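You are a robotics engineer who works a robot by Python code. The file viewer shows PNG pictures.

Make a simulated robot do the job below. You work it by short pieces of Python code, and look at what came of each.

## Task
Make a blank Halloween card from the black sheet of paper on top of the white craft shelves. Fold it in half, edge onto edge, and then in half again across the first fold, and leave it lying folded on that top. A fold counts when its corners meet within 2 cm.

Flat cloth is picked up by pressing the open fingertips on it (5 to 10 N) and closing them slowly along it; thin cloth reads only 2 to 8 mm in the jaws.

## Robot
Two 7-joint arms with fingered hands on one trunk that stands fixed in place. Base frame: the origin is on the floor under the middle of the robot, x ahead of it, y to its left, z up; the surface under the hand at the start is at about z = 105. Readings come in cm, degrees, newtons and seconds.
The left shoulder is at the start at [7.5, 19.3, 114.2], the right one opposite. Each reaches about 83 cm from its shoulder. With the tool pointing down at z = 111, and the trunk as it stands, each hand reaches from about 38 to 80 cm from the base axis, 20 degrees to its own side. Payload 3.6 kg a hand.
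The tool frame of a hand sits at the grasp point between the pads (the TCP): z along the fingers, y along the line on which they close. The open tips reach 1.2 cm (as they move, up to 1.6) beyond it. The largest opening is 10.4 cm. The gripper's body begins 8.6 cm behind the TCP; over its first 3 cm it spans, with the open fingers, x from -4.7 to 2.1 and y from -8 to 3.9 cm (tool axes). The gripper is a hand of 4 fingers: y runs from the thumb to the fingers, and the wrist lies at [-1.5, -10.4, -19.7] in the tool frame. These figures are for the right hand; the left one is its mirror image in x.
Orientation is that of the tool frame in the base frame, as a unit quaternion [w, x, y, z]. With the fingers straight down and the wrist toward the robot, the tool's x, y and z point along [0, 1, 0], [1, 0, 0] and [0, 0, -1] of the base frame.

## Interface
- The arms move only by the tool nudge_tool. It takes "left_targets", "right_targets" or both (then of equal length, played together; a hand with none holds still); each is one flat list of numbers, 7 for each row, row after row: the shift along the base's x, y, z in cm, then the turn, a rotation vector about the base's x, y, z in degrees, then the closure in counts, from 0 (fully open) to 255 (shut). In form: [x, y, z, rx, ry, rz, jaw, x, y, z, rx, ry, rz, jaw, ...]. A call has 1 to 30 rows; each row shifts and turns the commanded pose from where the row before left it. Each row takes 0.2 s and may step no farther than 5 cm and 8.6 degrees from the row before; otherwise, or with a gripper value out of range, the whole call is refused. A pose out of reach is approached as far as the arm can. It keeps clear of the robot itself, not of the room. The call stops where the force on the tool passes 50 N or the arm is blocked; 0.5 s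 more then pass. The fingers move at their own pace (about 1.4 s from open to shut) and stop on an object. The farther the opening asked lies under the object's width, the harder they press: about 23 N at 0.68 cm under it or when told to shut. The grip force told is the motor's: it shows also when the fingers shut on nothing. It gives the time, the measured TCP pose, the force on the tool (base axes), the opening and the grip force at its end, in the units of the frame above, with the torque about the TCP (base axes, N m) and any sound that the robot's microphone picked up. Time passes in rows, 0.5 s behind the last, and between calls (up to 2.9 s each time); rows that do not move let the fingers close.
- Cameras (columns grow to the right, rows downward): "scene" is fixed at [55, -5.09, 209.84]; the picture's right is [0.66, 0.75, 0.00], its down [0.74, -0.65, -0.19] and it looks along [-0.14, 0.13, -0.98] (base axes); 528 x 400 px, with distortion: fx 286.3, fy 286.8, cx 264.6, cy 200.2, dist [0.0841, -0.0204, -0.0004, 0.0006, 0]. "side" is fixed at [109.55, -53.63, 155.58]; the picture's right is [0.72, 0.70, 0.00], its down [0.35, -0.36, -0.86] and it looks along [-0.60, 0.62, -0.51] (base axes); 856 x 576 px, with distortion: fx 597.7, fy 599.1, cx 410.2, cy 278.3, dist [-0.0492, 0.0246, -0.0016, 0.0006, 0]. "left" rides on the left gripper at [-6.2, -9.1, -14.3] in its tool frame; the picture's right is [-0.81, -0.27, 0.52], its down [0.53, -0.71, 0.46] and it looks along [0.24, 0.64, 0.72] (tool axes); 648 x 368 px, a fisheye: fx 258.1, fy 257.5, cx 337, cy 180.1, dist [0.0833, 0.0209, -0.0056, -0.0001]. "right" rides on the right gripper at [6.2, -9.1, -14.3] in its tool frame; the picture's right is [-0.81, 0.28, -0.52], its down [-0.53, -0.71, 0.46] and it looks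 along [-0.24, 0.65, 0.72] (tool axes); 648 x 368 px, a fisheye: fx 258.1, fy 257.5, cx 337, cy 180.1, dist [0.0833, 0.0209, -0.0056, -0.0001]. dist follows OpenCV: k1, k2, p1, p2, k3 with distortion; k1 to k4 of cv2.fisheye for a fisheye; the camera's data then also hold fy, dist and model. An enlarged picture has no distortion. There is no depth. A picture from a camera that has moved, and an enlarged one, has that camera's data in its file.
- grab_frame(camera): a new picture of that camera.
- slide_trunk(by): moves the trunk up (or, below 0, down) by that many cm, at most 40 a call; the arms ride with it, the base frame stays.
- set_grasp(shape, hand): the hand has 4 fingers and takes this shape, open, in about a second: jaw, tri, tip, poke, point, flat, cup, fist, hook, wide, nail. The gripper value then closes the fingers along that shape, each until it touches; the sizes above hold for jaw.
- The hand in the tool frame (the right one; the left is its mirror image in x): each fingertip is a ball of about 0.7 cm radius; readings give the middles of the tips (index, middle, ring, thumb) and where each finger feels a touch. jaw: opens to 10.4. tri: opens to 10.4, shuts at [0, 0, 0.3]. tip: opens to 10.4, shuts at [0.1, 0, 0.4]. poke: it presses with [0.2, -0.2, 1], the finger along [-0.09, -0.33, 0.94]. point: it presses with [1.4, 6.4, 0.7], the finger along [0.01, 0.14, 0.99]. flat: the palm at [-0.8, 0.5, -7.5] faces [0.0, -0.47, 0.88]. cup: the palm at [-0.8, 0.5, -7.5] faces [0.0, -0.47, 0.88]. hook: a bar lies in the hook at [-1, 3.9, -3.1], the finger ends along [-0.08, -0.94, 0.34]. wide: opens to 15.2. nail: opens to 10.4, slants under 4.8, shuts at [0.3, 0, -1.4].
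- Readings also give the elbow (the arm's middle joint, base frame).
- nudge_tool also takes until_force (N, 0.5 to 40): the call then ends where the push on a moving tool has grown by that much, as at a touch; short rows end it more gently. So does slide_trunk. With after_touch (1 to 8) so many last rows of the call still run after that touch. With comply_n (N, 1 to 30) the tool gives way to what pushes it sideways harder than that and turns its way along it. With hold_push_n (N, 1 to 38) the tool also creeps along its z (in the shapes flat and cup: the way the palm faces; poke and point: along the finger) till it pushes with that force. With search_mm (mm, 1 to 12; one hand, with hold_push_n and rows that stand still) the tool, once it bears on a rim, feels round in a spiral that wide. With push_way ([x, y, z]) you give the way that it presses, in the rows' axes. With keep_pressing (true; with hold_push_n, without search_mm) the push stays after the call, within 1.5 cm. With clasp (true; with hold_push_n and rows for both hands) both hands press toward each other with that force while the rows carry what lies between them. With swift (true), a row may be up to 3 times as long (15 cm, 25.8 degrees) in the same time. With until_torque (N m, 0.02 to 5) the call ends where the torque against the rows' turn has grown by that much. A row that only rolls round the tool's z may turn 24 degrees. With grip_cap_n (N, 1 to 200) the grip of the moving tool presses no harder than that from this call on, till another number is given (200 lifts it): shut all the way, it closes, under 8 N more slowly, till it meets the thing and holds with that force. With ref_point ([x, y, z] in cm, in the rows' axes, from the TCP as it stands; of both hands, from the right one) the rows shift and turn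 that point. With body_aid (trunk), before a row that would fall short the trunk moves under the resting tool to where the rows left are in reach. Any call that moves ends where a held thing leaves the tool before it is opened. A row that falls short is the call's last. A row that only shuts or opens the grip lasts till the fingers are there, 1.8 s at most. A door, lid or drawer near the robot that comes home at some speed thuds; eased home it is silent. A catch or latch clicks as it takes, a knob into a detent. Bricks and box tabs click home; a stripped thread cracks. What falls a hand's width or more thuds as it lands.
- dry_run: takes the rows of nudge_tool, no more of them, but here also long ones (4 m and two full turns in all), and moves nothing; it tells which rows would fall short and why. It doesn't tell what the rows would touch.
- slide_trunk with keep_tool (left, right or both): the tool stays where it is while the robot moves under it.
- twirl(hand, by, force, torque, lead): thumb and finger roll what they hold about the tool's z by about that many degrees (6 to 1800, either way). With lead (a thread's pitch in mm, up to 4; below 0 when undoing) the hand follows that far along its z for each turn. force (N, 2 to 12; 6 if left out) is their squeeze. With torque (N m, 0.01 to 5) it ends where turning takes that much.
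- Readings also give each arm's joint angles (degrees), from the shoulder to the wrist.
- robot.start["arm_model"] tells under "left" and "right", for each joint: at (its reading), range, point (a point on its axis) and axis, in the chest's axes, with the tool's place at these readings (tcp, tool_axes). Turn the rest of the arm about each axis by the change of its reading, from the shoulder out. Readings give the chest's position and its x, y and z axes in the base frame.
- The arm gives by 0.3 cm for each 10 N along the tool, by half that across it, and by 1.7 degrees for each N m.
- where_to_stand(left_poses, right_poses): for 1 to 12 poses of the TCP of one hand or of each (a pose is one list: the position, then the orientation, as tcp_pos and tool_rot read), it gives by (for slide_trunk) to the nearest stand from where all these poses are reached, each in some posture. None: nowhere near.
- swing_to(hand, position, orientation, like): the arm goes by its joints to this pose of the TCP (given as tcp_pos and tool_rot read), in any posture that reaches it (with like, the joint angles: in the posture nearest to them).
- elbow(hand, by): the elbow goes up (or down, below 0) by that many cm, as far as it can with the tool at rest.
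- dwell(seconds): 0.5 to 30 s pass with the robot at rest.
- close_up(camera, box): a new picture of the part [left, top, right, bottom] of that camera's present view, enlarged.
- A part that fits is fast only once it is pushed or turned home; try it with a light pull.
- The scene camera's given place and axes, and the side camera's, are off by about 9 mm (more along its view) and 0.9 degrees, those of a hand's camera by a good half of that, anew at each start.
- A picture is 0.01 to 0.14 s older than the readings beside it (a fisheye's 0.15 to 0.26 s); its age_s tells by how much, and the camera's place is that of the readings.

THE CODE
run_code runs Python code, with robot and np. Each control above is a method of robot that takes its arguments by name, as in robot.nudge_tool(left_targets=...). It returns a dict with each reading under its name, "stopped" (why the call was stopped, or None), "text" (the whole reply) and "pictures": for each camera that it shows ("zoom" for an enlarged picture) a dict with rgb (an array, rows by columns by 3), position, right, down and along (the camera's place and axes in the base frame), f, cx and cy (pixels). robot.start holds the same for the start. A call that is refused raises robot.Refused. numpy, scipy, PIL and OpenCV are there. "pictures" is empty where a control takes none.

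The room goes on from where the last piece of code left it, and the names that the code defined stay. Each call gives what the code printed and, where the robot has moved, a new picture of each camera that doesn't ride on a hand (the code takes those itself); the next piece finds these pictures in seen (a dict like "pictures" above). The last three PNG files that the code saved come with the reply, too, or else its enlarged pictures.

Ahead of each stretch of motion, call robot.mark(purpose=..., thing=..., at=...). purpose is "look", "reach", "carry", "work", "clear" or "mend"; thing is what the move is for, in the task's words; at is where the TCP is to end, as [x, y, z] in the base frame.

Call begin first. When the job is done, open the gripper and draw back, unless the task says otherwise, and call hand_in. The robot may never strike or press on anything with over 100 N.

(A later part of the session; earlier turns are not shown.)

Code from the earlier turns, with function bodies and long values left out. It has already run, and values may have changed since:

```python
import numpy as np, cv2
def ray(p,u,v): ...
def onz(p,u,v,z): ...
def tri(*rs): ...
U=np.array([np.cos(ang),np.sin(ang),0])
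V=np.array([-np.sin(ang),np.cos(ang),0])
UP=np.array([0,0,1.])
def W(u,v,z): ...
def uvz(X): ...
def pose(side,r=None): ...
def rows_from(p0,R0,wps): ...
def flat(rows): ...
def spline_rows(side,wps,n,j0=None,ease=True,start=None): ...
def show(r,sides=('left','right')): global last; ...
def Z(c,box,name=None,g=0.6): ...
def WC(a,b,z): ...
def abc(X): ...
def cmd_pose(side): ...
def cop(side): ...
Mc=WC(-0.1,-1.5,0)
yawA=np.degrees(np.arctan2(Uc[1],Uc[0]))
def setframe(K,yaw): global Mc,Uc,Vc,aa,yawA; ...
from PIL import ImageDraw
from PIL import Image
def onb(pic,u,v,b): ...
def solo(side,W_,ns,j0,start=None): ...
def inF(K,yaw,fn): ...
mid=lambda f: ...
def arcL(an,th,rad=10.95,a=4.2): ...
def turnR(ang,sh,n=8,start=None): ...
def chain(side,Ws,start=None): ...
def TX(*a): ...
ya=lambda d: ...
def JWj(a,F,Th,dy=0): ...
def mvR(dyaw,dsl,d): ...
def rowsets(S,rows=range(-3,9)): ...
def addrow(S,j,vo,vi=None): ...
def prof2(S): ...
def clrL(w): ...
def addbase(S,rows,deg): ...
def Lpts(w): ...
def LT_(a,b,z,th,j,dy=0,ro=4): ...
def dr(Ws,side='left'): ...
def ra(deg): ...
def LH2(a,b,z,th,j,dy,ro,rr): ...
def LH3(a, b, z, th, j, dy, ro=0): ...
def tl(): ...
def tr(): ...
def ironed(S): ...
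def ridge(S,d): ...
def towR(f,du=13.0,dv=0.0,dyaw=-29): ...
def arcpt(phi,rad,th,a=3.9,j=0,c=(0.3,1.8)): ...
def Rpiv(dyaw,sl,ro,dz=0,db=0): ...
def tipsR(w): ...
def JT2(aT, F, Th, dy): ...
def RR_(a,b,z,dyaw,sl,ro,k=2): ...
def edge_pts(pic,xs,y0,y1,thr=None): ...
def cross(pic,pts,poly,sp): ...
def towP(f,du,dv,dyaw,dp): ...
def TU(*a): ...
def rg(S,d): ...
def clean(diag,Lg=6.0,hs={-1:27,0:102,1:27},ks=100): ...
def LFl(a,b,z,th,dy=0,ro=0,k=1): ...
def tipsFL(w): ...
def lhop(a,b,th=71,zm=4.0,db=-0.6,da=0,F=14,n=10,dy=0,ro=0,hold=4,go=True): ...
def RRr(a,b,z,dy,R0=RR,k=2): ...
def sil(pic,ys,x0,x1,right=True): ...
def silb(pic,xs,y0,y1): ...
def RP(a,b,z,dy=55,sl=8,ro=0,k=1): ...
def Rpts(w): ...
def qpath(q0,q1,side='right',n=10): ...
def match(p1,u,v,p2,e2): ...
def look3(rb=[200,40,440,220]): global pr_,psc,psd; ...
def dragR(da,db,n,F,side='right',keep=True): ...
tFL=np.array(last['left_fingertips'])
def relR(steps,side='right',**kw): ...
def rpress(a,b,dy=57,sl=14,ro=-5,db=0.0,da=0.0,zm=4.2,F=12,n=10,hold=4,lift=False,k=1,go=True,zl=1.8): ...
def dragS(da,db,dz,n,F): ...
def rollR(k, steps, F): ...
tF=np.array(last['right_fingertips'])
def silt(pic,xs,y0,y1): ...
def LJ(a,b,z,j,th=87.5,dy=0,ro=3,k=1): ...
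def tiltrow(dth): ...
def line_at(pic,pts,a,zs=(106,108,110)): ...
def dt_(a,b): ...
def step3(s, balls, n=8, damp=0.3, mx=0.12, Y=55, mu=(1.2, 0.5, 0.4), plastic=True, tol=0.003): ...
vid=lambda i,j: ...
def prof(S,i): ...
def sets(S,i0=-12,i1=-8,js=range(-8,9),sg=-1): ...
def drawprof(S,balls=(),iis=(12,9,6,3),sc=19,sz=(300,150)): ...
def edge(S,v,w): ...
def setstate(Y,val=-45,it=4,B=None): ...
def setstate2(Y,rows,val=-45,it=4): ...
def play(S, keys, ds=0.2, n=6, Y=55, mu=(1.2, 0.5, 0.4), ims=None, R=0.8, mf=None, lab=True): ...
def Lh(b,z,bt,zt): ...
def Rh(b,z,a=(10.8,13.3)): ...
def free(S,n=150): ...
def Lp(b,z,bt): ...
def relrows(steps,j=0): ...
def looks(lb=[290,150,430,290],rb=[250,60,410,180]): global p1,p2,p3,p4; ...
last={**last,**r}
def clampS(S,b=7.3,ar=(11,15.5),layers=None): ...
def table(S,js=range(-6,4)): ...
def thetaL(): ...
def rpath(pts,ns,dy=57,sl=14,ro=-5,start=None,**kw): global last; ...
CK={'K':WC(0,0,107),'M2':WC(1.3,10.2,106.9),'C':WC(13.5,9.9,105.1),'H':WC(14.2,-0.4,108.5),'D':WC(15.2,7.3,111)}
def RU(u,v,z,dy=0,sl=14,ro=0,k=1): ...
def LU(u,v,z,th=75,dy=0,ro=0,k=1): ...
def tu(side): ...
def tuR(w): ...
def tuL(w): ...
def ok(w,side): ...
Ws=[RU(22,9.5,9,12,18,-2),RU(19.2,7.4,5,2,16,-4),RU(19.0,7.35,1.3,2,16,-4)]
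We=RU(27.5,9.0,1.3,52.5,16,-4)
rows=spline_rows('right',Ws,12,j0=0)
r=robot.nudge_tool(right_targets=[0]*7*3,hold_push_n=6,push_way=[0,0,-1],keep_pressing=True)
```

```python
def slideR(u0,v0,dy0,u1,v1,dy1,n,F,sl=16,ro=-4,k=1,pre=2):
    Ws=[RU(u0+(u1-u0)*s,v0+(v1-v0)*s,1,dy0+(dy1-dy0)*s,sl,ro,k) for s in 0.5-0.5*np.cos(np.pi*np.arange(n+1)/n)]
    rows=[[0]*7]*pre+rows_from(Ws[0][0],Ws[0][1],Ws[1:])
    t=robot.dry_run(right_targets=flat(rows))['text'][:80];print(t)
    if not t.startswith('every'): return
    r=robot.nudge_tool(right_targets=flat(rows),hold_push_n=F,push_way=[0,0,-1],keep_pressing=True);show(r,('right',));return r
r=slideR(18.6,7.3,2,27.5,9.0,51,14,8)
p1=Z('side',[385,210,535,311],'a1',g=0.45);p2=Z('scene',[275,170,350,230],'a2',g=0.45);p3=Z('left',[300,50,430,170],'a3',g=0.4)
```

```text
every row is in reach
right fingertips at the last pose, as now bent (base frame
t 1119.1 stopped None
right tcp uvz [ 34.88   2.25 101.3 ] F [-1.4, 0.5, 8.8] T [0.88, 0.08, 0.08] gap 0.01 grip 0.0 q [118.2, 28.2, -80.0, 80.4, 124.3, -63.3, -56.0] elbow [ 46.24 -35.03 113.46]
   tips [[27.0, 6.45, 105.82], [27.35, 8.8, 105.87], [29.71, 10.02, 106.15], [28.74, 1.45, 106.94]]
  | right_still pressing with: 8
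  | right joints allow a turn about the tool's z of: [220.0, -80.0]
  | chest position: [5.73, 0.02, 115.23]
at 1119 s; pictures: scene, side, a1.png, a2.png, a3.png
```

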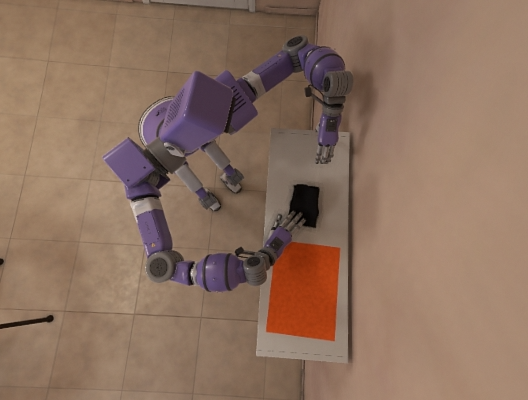

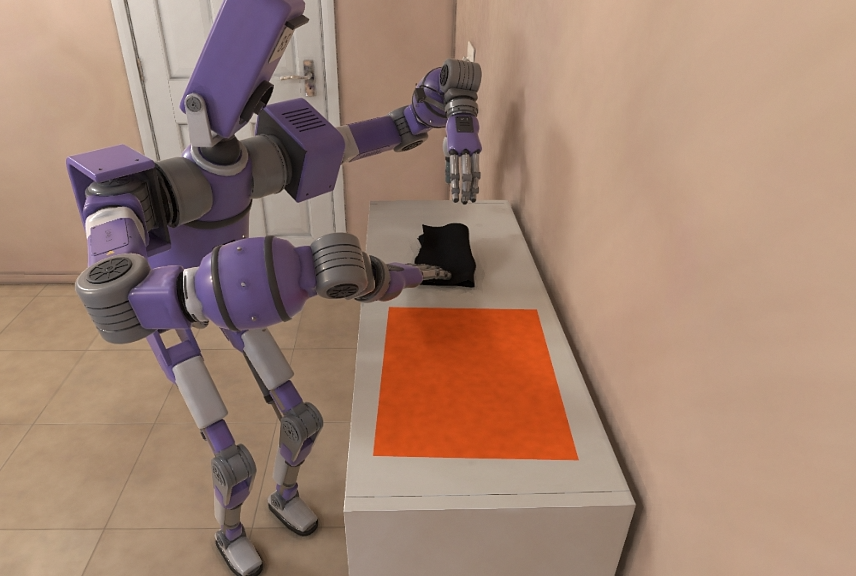

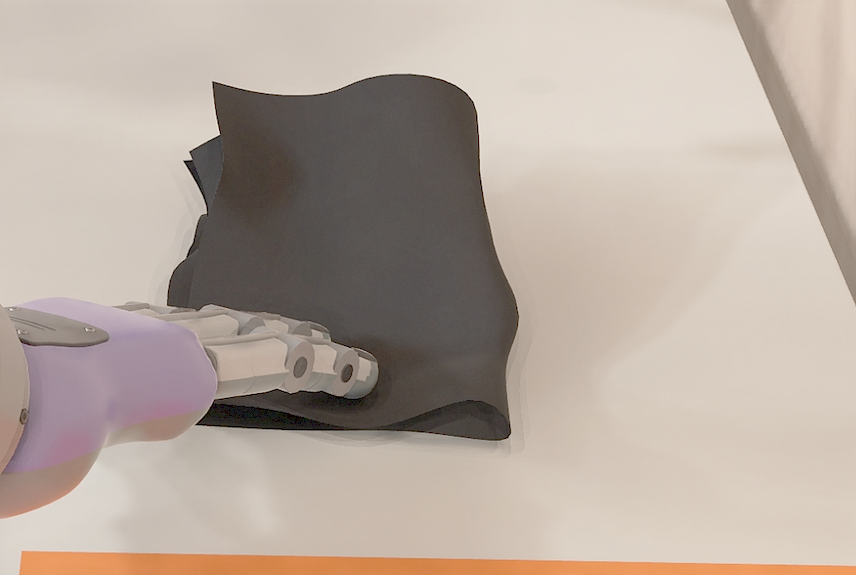

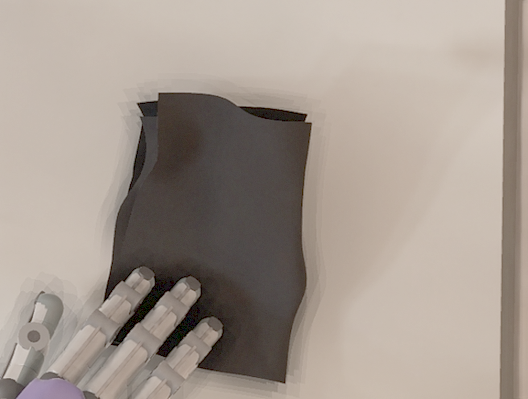

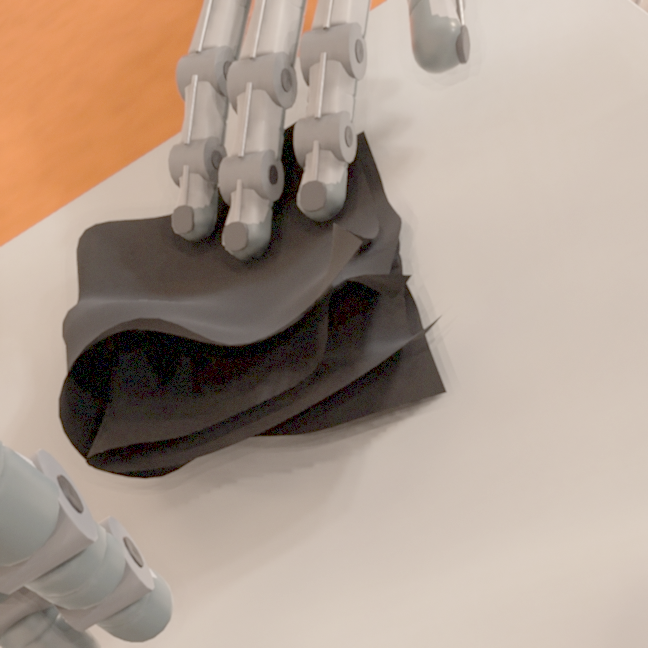

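```python
import cv2
def proj(pic,X):
    d=np.atleast_2d(X)-np.array(pic['position']);z=d@np.array(pic['along'])
    return np.stack([pic['cx']+pic['f']*(d@np.array(pic['right']))/z,pic['cy']+pic['f']*(d@np.array(pic['down']))/z],1)
def rect(pic,u0,vr=(2,17),zr=(104,112.5),sc=56,name='r.png',g=0.45,slope=0):
    vs=np.arange(vr[1],vr[0],-1/sc);zs=np.arange(zr[1],zr[0],-1/sc);VV,ZZ=np.meshgrid(vs,zs)
    X=W(0,0,0)[None]+(u0+slope*(VV.ravel()-10))[:,None]*U+VV.ravel()[:,None]*V+ZZ.ravel()[:,None]*UP
    q=proj(pic,X).reshape(*VV.shape,2).astype(np.float32);im=cv2.remap(pic['rgb'],q[...,0],q[...,1],cv2.INTER_CUBIC)
    im=cv2.GaussianBlur(im,(0,0),1.2);im=(255*(im/255.)**g).astype(np.uint8);I=Image.fromarray(im);d=ImageDraw.Draw(I)
    for v in range(int(np.ceil(vr[0])),int(vr[1])+1):
        x=(vr[1]-v)*sc;d.text((x+2,I.size[1]-12),str(v),fill='blue')
        for z in range(int(np.ceil(zr[0])),int(zr[1])+1):
            y=(zr[1]-z)*sc;d.ellipse([x-1,y-1,x+1,y+1],fill='red' if z==105 else 'cyan')
    for z in range(int(np.ceil(zr[0])),int(zr[1])+1): d.text((2,(zr[1]-z)*sc-10),str(z),fill='blue')
    I.save(name);return I
print(np.abs(proj(p3,onz(p3,300,400,105))-[300,400]).max())
for n,a,b in (('C',(p3,445,391),(p2,137,103)),('B',(p3,440,317),(p2,137,103)),('A',(p3,410,276),(p2,141,117)),('D',(p3,335,226),(p2,158,93)),('Hi',(p3,88,460),(p2,306,114)),('Ho',(p3,60,400),(p2,311,123))):
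    X,e=tri(ray(*a),ray(*b));print(n,uvz(X).round(1),np.round(e,2))
for n,a,b in (('B',(p3,440,317),(p1,183,161)),('A',(p3,410,276),(p1,189,151)),('D',(p3,335,226),(p1,212,82))):
    X,e=tri(ray(*a),ray(*b));print(n,uvz(X).round(1),np.round(e,2))
print(uvz(onz(p3,445,391,105.05)))
p3=Z('left',[305,85,400,150],'a3',g=0.35);I=rect(p3,17.3,name='r.png')
```

```text
0.03352021636703739
C [ 17.1   6.2 105.2] [0.1 0.1]
B [ 17.5   5.7 107. ] [0.16 0.16]
A [ 18.4   5.9 107.8] [0.18 0.18]
D [ 17.7   6.7 110.4] [0.04 0.04]
Hi [ 18.2  14.8 108.4] [0.1 0.1]
Ho [ 19.1  14.6 109.8] [0.22 0.22]
B [ 17.4   5.7 107. ] [0.1 0.1]
A [ 18.3   5.8 107.8] [0.1 0.1]
D [ 18.2   6.7 110.1] [0.06 0.06]
[ 17.28   6.23 105.05]
at 1119 s; pictures: a3.png, r.png
```

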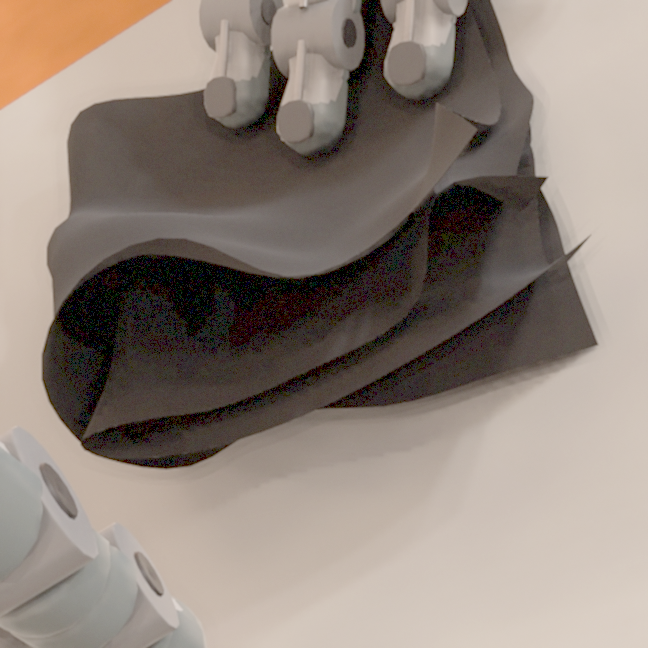

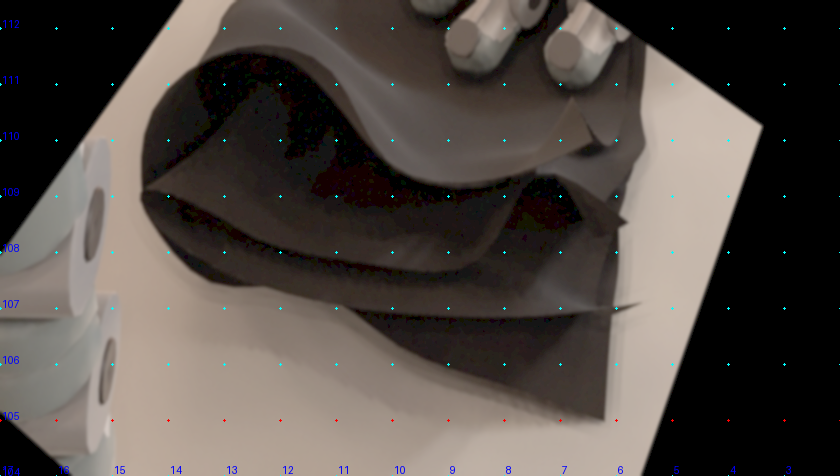

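```python
def tpL(w):
    pts={'wrist':[1.5,-10.4,-19.7],'cam':[-6.2,-9.1,-14.3],'body':[4.7,3.9,-8.6],'thenar':[-3,-5.2,-9]}
    return {k:uvz(w[0]+w[1]@np.array(v)).round(1).tolist() for k,v in pts.items()}
Ws=[LU(19,13.5,9.5,76,0),LU(23.3,12.7,7.0,67,0),LU(23.3,12.7,3.2,66,0)];We=LU(23.3,12.7,0.8,65,0)
print(tuL(We),tpL(We),dr(Ws+[We]))
robot.mark(purpose='mend',thing='black sheet: crease of the second fold',at=We[0].round(1).tolist())
r=robot.set_grasp(shape='flat',hand='left');show(r,('left',))
rows=spline_rows('left',Ws,14,j0=0)
t=robot.dry_run(left_targets=flat(rows))['text'][:80];print(t)
if t.startswith('every'):
    r=robot.nudge_tool(left_targets=flat(rows));show(r)
p1=Z('side',[385,210,535,311],'a1',g=0.45);p2=Z('scene',[275,170,350,230],'a2',g=0.45);p3=Z('left',[270,50,450,210],'a3',g=0.4)
```

```text
[[22.1, 10.4, 105.9], [23.3, 12.7, 105.8], [22.3, 14.8, 105.8], [17.6, 7.5, 106.3]] {'wrist': [-3.2, 13.1, 113.1], 'cam': [0.2, 5.4, 108.7], 'body': [14.4, 16.3, 109.0], 'thenar': [6.0, 8.6, 105.6]} every row is in reach
t 1120.0 stopped None
left tcp uvz [  3.76  14.34 111.11] F [-0.2, 0.3, 0.0] T [0.0, 0.01, -0.04] gap 0.01 grip 0.0 q [6.3, 85.3, 59.3, 114.6, 114.4, -85.1, -11.5] elbow [-29.71   6.55 113.45]
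   tips [[12.94, 13.65, 113.54], [13.98, 15.75, 113.19], [13.01, 18.03, 113.72], [8.93, 10.08, 116.3]]
  | right_still pressing with: 8
  | chest position: [5.73, 0.02, 115.23]
every row is in reach
left fingertips at the last pose, as now bent (base frame)
t 1123.4 stopped None
left tcp uvz [ 14.45  11.7  102.13] F [0.0, 0.2, 0.9] T [-0.07, -0.11, 0.01] gap 9.58 grip 0.0 q [-5.5, 80.5, 43.3, 128.8, 102.4, -40.4, -15.7] elbow [-30.32   5.66 110.38]
   tips [[22.24, 10.51, 108.33], [23.27, 12.72, 108.31], [22.44, 14.97, 108.65], [17.69, 7.59, 108.68]]
right tcp uvz [ 35.     2.15 101.32] F [0.3, -0.7, 6.2] T [0.7, 0.04, 0.05] gap 0.0 grip 0.0 q [118.1, 28.2, -80.0, 80.5, 124.1, -63.3, -55.8] elbow [ 46.4  -35.   113.97]
   tips [[26.85, 6.38, 106.49], [27.66, 8.82, 105.83], [29.86, 9.96, 106.13], [28.85, 1.4, 106.96]]
  | right_still pressing with: 8
  | left joints allow a turn about the tool's z of: [180.0, -40.0]
  | chest position: [5.69, 0.06, 115.25]
at 1123 s; pictures: scene, side, a1.png, a2.png, a3.png
```

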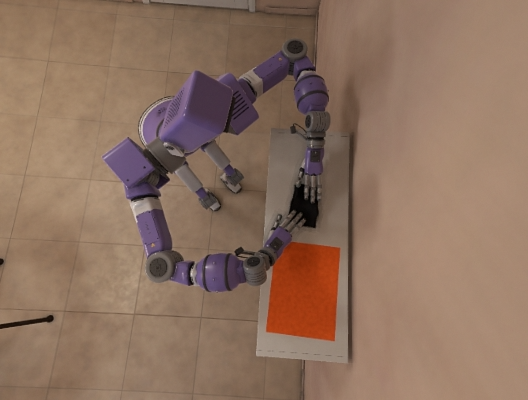

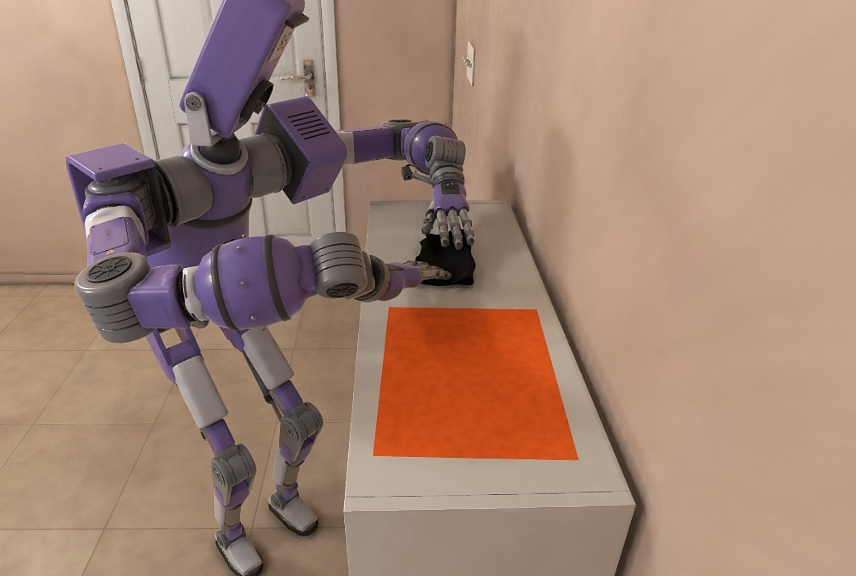

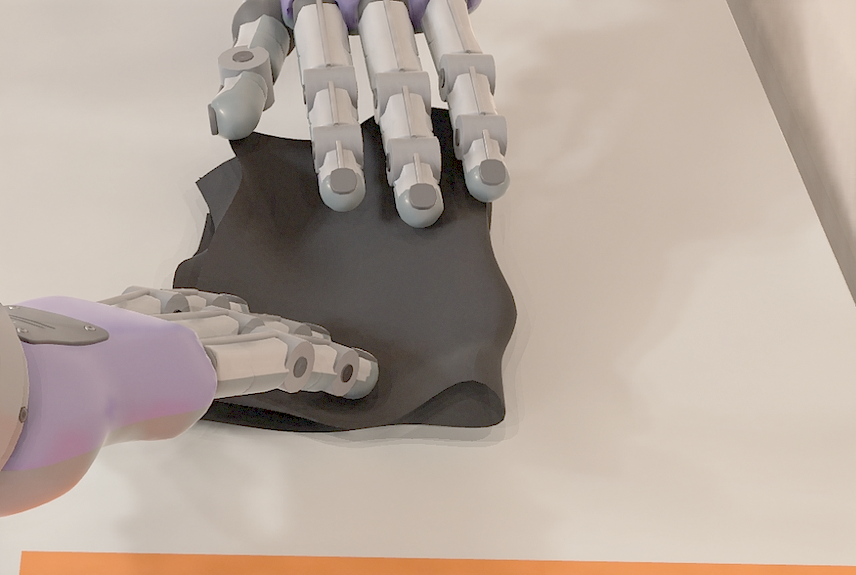

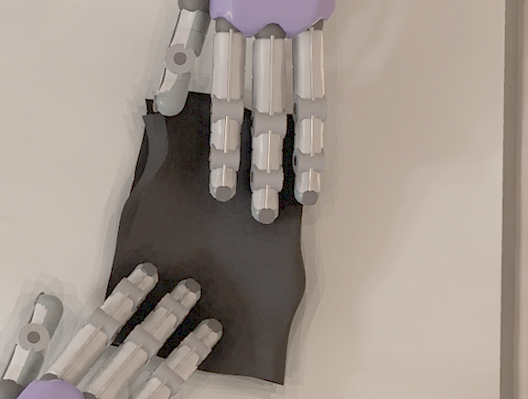

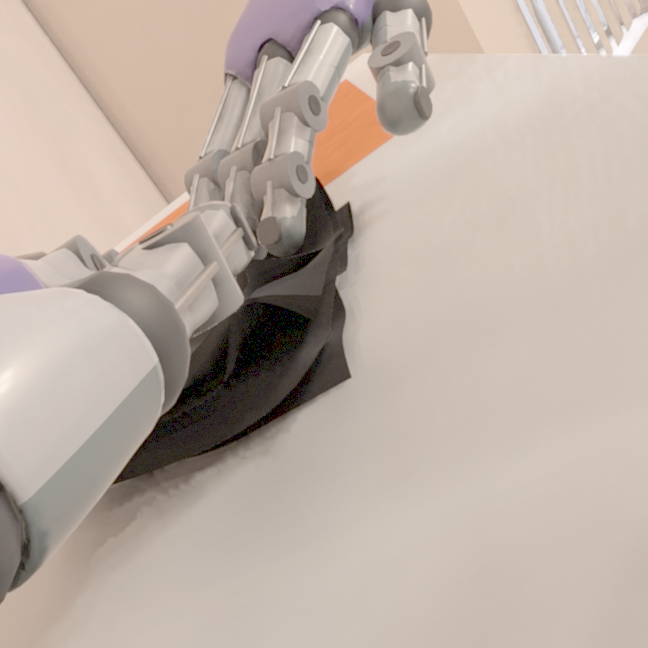

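```python
Ws=[LU(23.3,12.7,2.0,67,0),LU(23.3,12.7,1.0,67.5,0)]
rows=solo('left',Ws,[3,3],0,start=LU(23.3,12.7,3.2,66,0)[:2])
r=robot.nudge_tool(left_targets=flat(rows),until_force=12);show(r,('left',));print(uvz(cop('left')))
p1=Z('side',[385,210,535,311],'a1',g=0.45);p2=Z('scene',[275,170,350,230],'a2',g=0.45);p3=Z('left',[270,70,410,200],'a3',g=0.4)
```

```text
t 1125.1 stopped None
left tcp uvz [ 14.28  11.73 100.43] F [-0.1, 0.0, 4.9] T [-0.25, -0.29, 0.12] gap 9.58 grip 0.1 q [-6.6, 79.8, 41.4, 128.9, 100.9, -39.0, -16.7] elbow [-30.76   5.36 110.12]
   tips [[22.13, 10.55, 106.55], [23.23, 12.74, 106.66], [22.14, 15.01, 106.56], [17.59, 7.62, 106.94]]
  | right_still pressing with: 8
  | left joints allow a turn about the tool's z of: [180.0, -40.0]
  | chest position: [5.67, 0.08, 115.25]
[ 22.02  11.93 105.05]
at 1125 s; pictures: scene, side, a1.png, a2.png, a3.png
```

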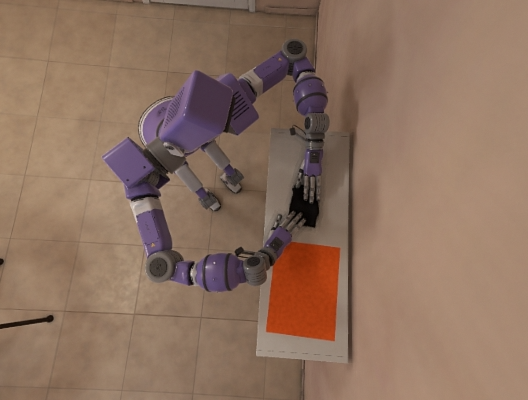

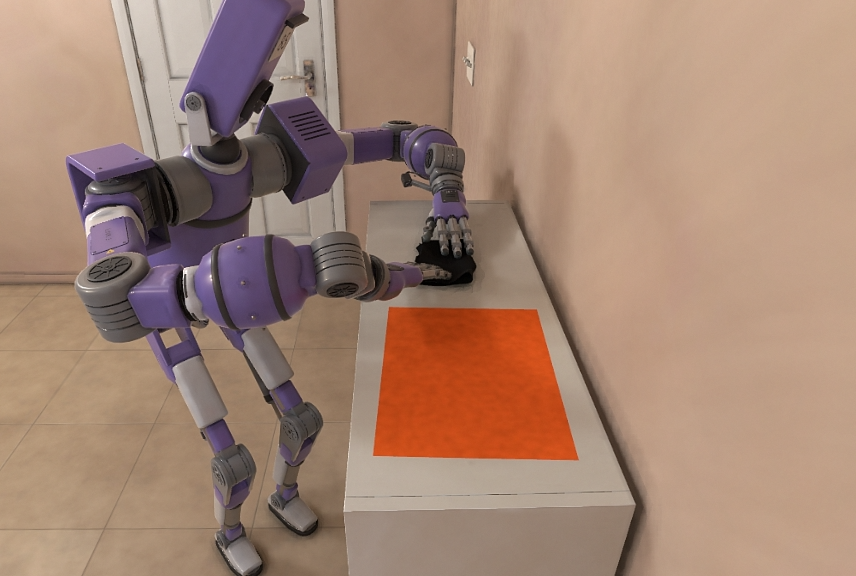

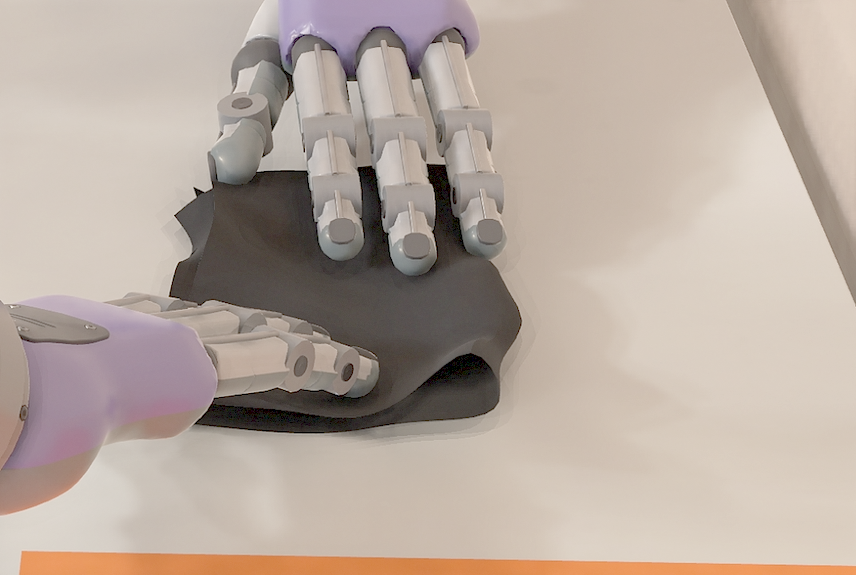

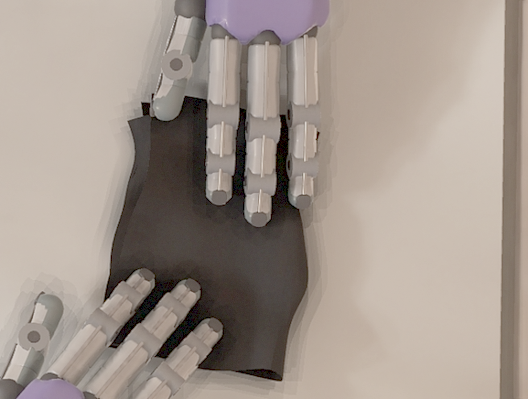

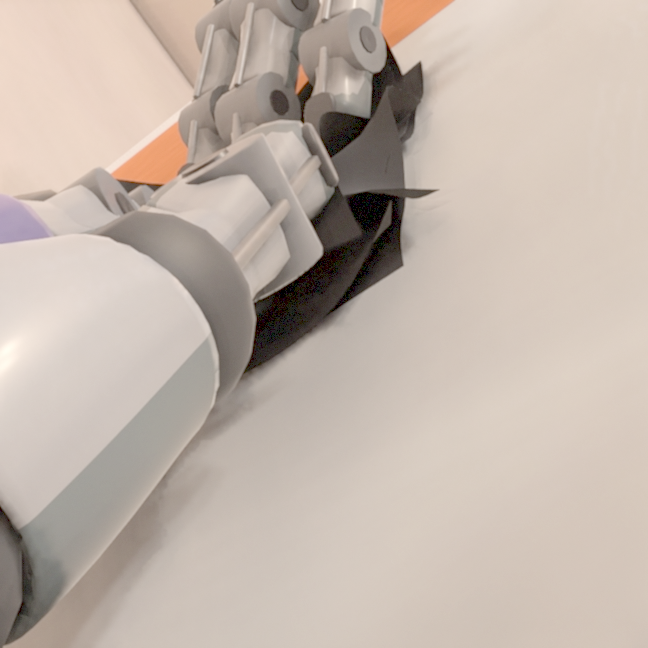

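```python
r=robot.nudge_tool(left_targets=[0]*7*6,hold_push_n=24,push_way=[0,0,-1],keep_pressing=True);show(r,('left',));print(uvz(cop('left')))
p1=Z('side',[405,225,495,295],'a1',g=0.45);p2=Z('scene',[282,178,334,230],'a2',g=0.45);p4=Z('right',[230,20,430,200],'a4',g=0.4)
```

```text
t 1126.9 stopped None
left tcp uvz [14.32 11.75 99.04] F [0.0, 3.0, 18.5] T [-0.97, -1.03, 0.21] gap 0.02 grip 0.0 q [-7.5, 77.9, 38.8, 129.0, 100.2, -35.1, -19.6] elbow [-31.27   4.58 109.18]
   tips [[21.93, 10.53, 105.64], [22.99, 12.88, 105.82], [22.11, 15.09, 105.8], [17.31, 7.65, 105.86]]
  | left_mean force: [0.26, 3.05, 11.93]
  | left_still pressing with: 24
  | right_mean force: [-0.03, -1.15, 7.55]
  | right_still pressing with: 8
  | left joints allow a turn about the tool's z of: [180.0, -40.0]
  | chest position: [5.55, 0.03, 115.34]
[ 21.31  12.38 105.05]
at 1127 s; pictures: scene, side, a1.png, a2.png, a4.png
```

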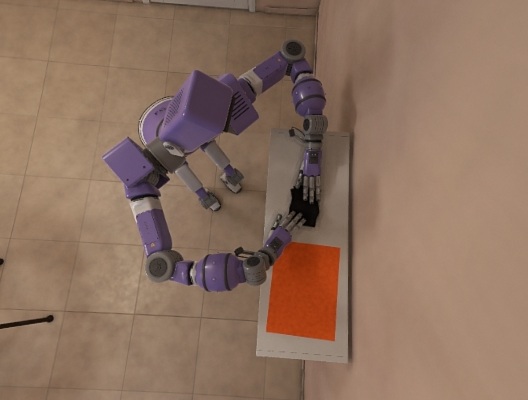

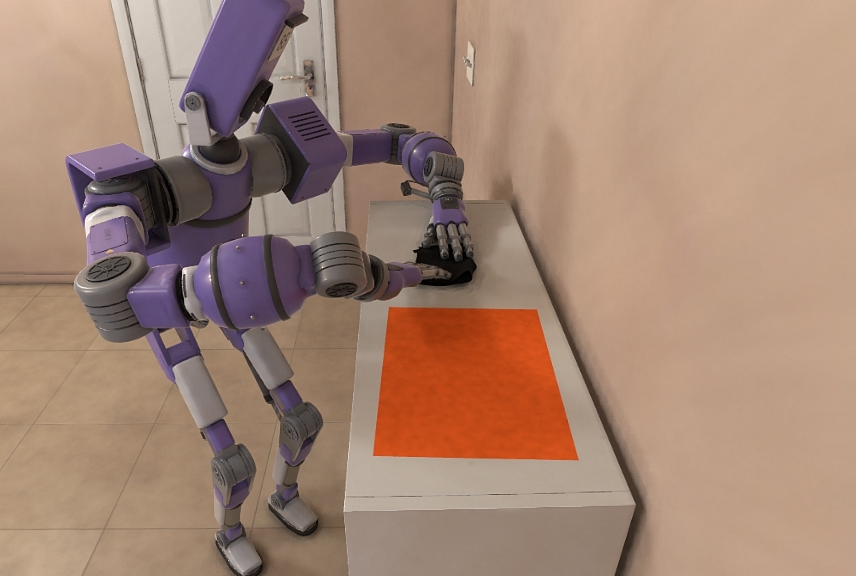

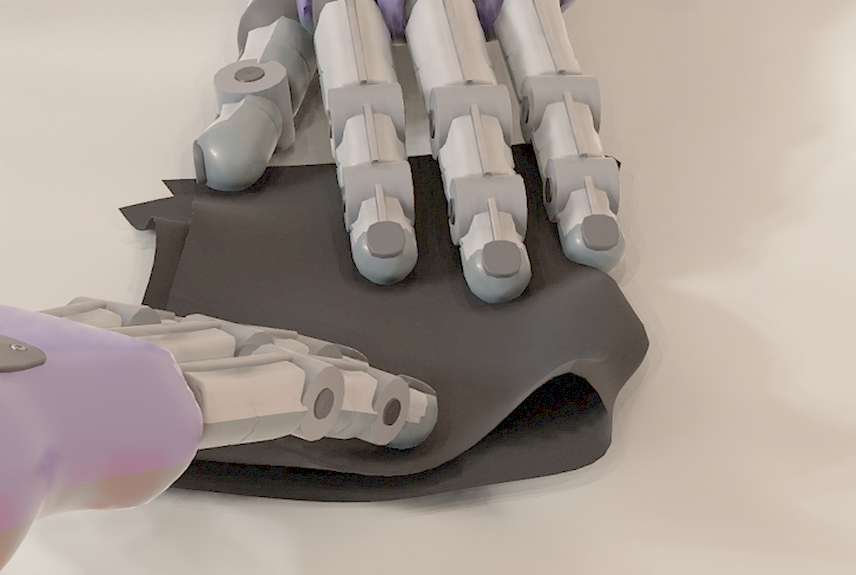

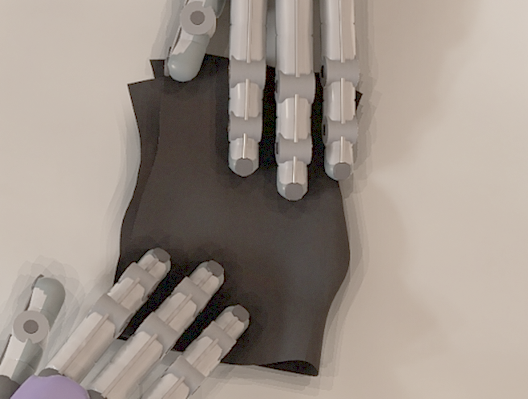

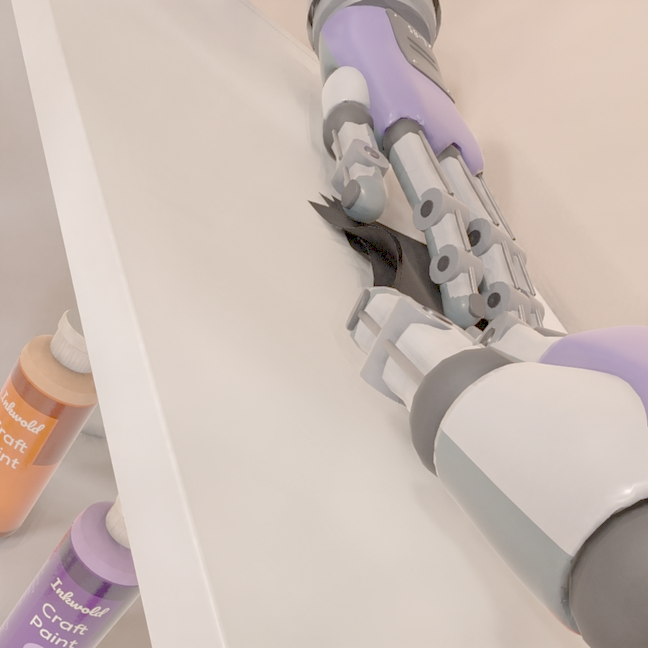

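```python
p,R=pose('left');pc,Rc=cmd_pose('left')
Wv=LU(13.0,17.0,8.0,84,0)
Ws=[(p+UP*2.0,Rc,0),LU(21,13.5,6.5,72,0),Wv]
rows=spline_rows('left',Ws,12,j0=0,start=(pc,Rc));print(tpL(Wv),robot.dry_run(left_targets=flat(rows))['text'][:60])
robot.mark(purpose='look',thing='black sheet: open end of the card',at=Wv[0].round(1).tolist())
r=robot.nudge_tool(left_targets=flat(rows));show(r)
p1=Z('side',[405,215,495,295],'a1',g=0.45);p2=Z('scene',[282,178,334,230],'a2',g=0.45);p3=Z('left',[300,60,420,170],'a3',g=0.35)
```

```text
{'wrist': [-9.7, 17.4, 128.5], 'cam': [-7.9, 9.7, 123.3], 'body': [5.7, 20.6, 119.0], 'thenar': [-3.4, 12.9, 118.4]} every row is in reach
left fingertips at the last pose, as n
t 1129.8 stopped None
left tcp uvz [  2.33  15.98 110.51] F [-0.2, 0.2, 1.0] T [0.04, 0.0, 0.05] gap 9.6 grip 0.1 q [7.6, 84.0, 57.6, 112.3, 113.3, -87.2, -18.0] elbow [-29.65   6.21 113.18]
   tips [[11.81, 14.77, 113.41], [12.82, 16.93, 112.98], [11.93, 19.01, 113.35], [7.6, 11.94, 115.51]]
right tcp uvz [ 34.95   2.21 101.31] F [-0.8, 0.3, 10.3] T [0.83, 0.09, 0.04] gap 0.04 grip 0.1 q [118.0, 28.3, -79.9, 80.5, 124.2, -63.3, -55.9] elbow [ 46.4  -35.   113.97]
   tips [[27.21, 6.28, 105.77], [27.64, 8.85, 105.77], [29.8, 9.99, 106.22], [28.82, 1.44, 106.97]]
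  | right_still pressing with: 8
  | left joints allow a turn about the tool's z of: [150.0, -200.0]
  | chest position: [5.67, 0.03, 115.26]
at 1130 s; pictures: scene, side, a1.png, a2.png, a3.png
```

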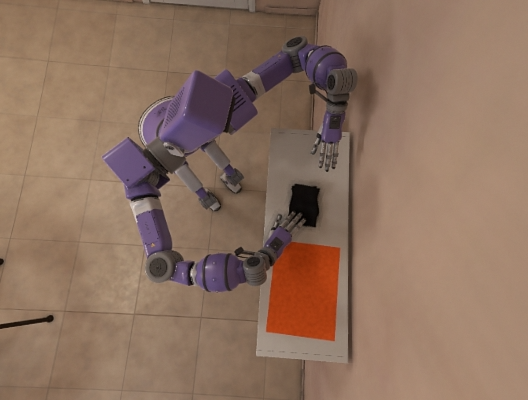

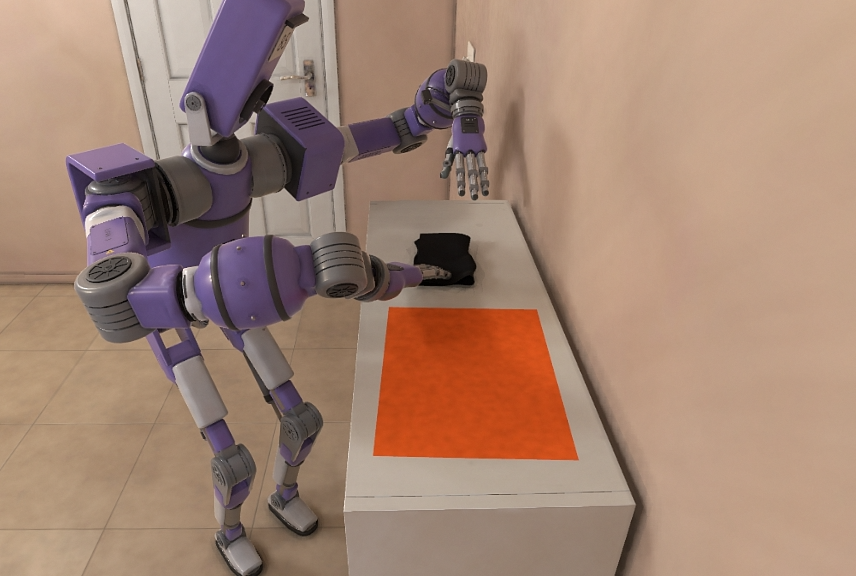

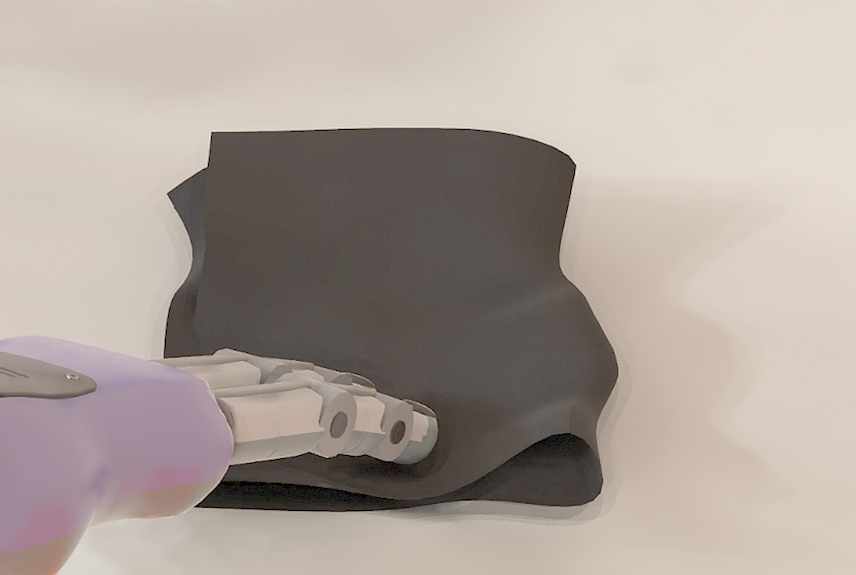

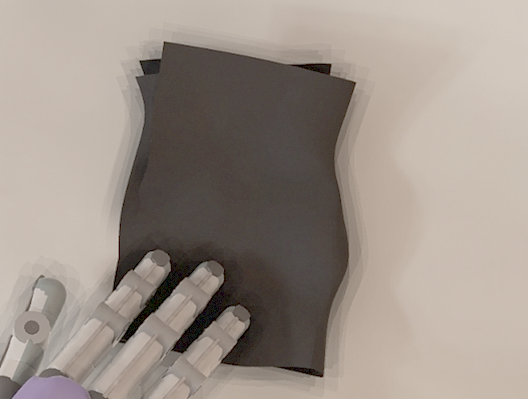

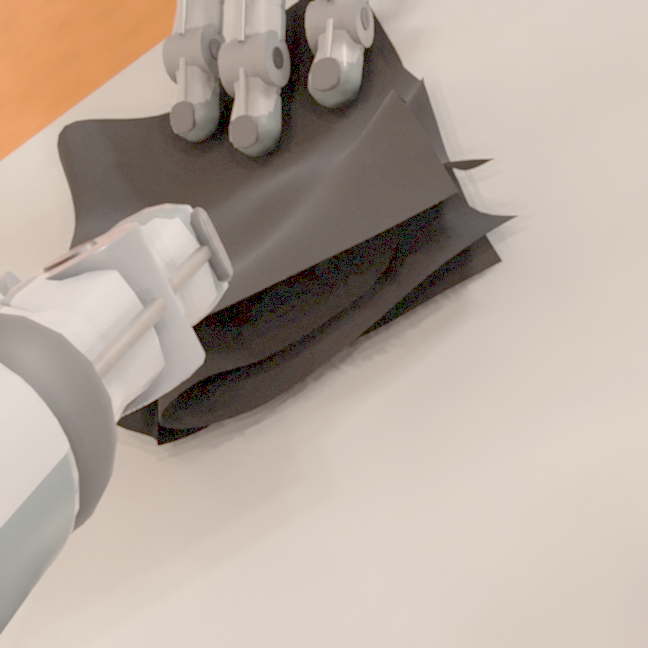

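```python
def TU(*a):
    X,e=tri(*[ray(p,u,v) for p,u,v in a]);return uvz(X).round(2),np.round(e,2)
cs={'D':TU((p3,458,193),(p2,163,41),(p1,211,132)),'A':TU((p3,494,159),(p2,135,77),(p1,167,193)),'B':TU((p3,517,216),(p2,139,60)),'C':(uvz(onz(p3,502,260,105.05)).round(2),0)}
for k,v in cs.items(): print(k,v)
def gaps(cs):
    ks=list(cs);return {a+b:round(float(np.linalg.norm(cs[a][0]-cs[b][0])),2) for i,a in enumerate(ks) for b in ks[i+1:]}
print(gaps(cs))
print('H1',TU((p3,118,424),(p2,356,82),(p1,576,166)),'H2',TU((p3,157,445),(p2,332,64)))
I=rect(p3,17.3,name='r.png',g=0.55)
```

```text
D (array([ 16.66,   6.36, 107.47]), array([0.11, 0.13, 0.13]))
A (array([ 18.22,   5.13, 106.55]), array([0.12, 0.14, 0.14]))
B (array([ 17.26,   5.39, 105.48]), array([0.05, 0.05]))
C (array([ 16.82,   6.13, 105.05]), 0)
{'DA': 2.19, 'DB': 2.29, 'DC': 2.44, 'AB': 1.46, 'AC': 2.28, 'BC': 0.96}
H1 (array([ 18.22,  15.52, 106.89]), array([0.2 , 0.21, 0.21])) H2 (array([ 17.36,  14.77, 106.1 ]), array([0.16, 0.16]))
at 1130 s; pictures: r.png
```

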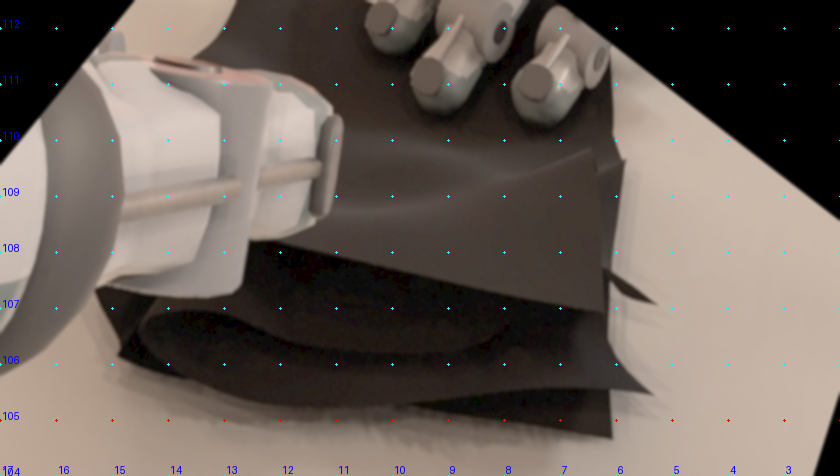

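```python
p,R=pose('right');pc,Rc=cmd_pose('right')
Wr=RU(29,3,8,35,20,-4)
Ws=[(p+UP*1.5,Rc,0),RU(27.6,8.3,4.5,49,16,-4),Wr]
rows=spline_rows('right',Ws,10,j0=0,start=(pc,Rc));print(robot.dry_run(right_targets=flat(rows))['text'][:60])
robot.mark(purpose='clear',thing='black sheet',at=Wr[0].round(1).tolist())
r=robot.nudge_tool(right_targets=flat(rows));show(r,('right',))
p1=Z('side',[405,215,495,295],'a1',g=0.45);p2=Z('scene',[282,178,334,230],'a2',g=0.45);p3=Z('left',[300,50,430,170],'a3',g=0.35)
```

```text
every row is in reach
right fingertips at the last pose, as 
t 1132.1 stopped None
right tcp uvz [ 34.44  -6.05 109.82] F [0.0, -0.4, -0.2] T [-0.03, 0.0, 0.02] gap 0.04 grip 0.0 q [134.2, 42.6, -82.3, 104.0, 116.9, -62.3, -22.9] elbow [ 47.42 -43.38 120.89]
   tips [[27.83, 0.6, 113.18], [28.98, 2.78, 112.95], [31.34, 3.32, 113.52], [27.94, -4.5, 114.87]]
  | right joints allow a turn about the tool's z of: [220.0, -140.0]
  | chest position: [5.71, 0.12, 115.28]
at 1132 s; pictures: scene, side, a1.png, a2.png, a3.png
```

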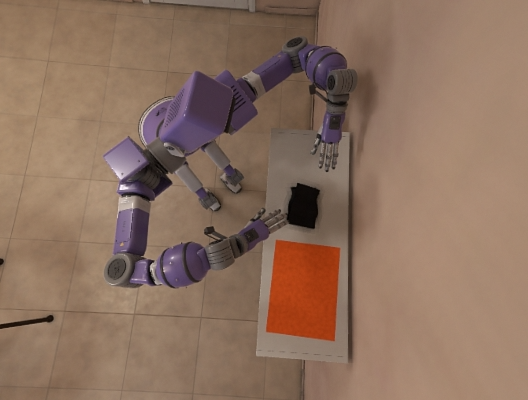

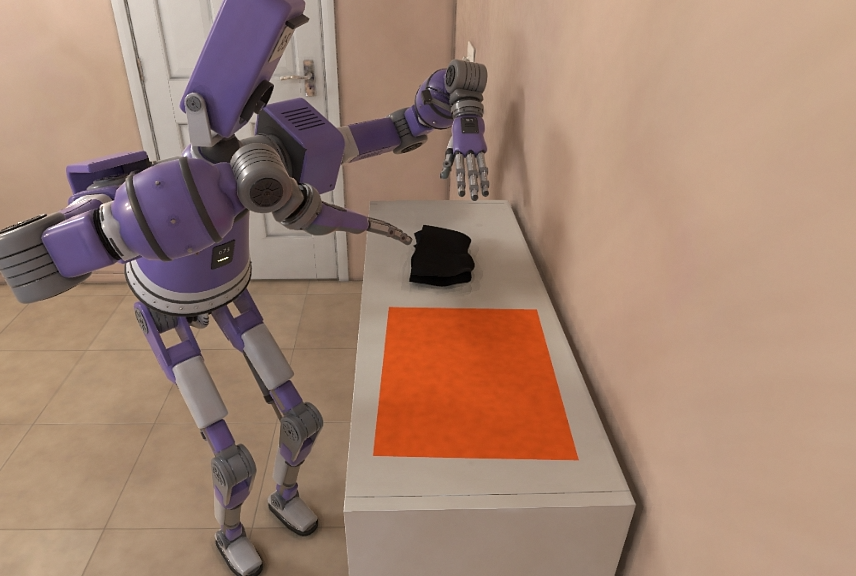

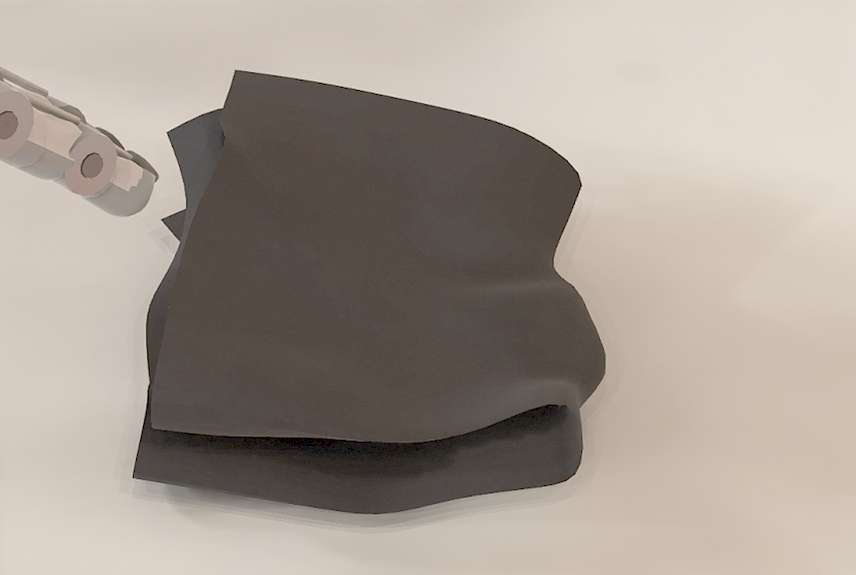

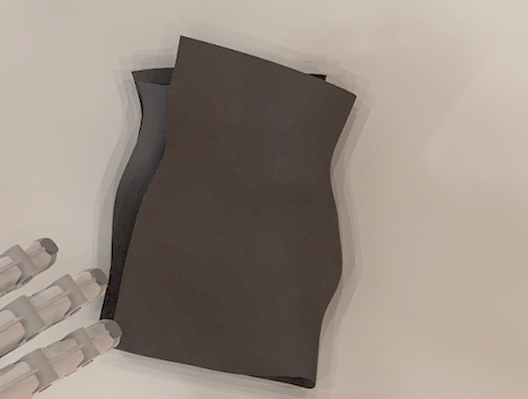

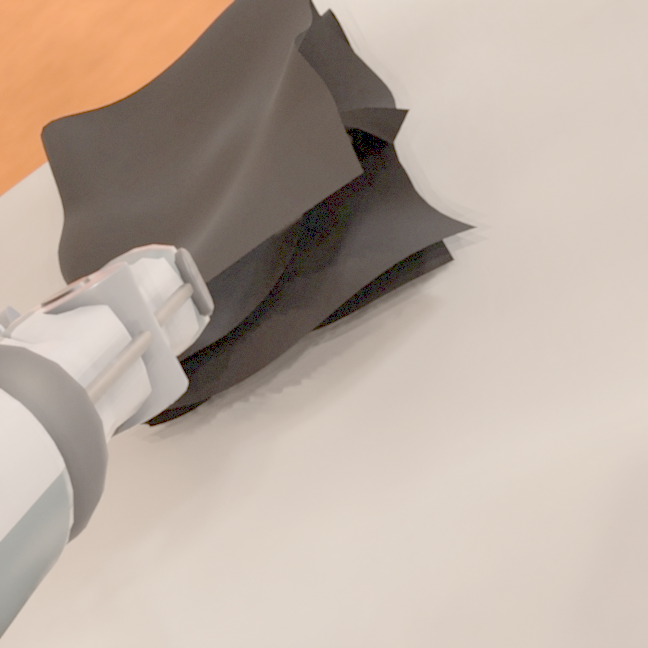

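```python
cs={'D':TU((p3,363,172),(p2,181,35),(p1,235,70)),'A':TU((p3,408,110),(p2,138,81),(p1,167,132)),'B':TU((p3,474,228),(p2,131,71),(p1,161,220)),'C':(uvz(onz(p3,454,259,105.05)).round(2),0)}
for k,v in cs.items(): print(k,v)
print(gaps(cs))
print('M1',TU((p1,153,428),(p2,115,348)),'M2',TU((p1,133,477),(p2,100,337)),'K',TU((p1,575,478),(p2,314,388)),'H1',TU((p1,581,183),(p2,357,96)))
p4=Z('right',[215,60,415,220],'a4',g=0.4)
```

```text
D (array([ 16.95,   6.9 , 109.45]), array([0.14, 0.14, 0.02]))
A (array([ 19.02,   5.03, 108.78]), array([0.11, 0.1 , 0.03]))
B (array([ 17.86,   4.99, 105.74]), array([0.05, 0.05, 0.01]))
C (array([ 18.2 ,   5.62, 105.05]), 0)
{'DA': 2.87, 'DB': 4.27, 'DC': 4.75, 'AB': 3.25, 'AC': 3.86, 'BC': 0.99}
M1 (array([ 31.39,   4.08, 107.48]), array([0.21, 0.21])) M2 (array([ 30.72,   3.59, 105.81]), array([0.13, 0.13])) K (array([ 32.91,  13.41, 106.72]), array([0.16, 0.16])) H1 (array([ 19.14,  15.54, 107.12]), array([0.05, 0.05]))
at 1132 s; pictures: a4.png
```

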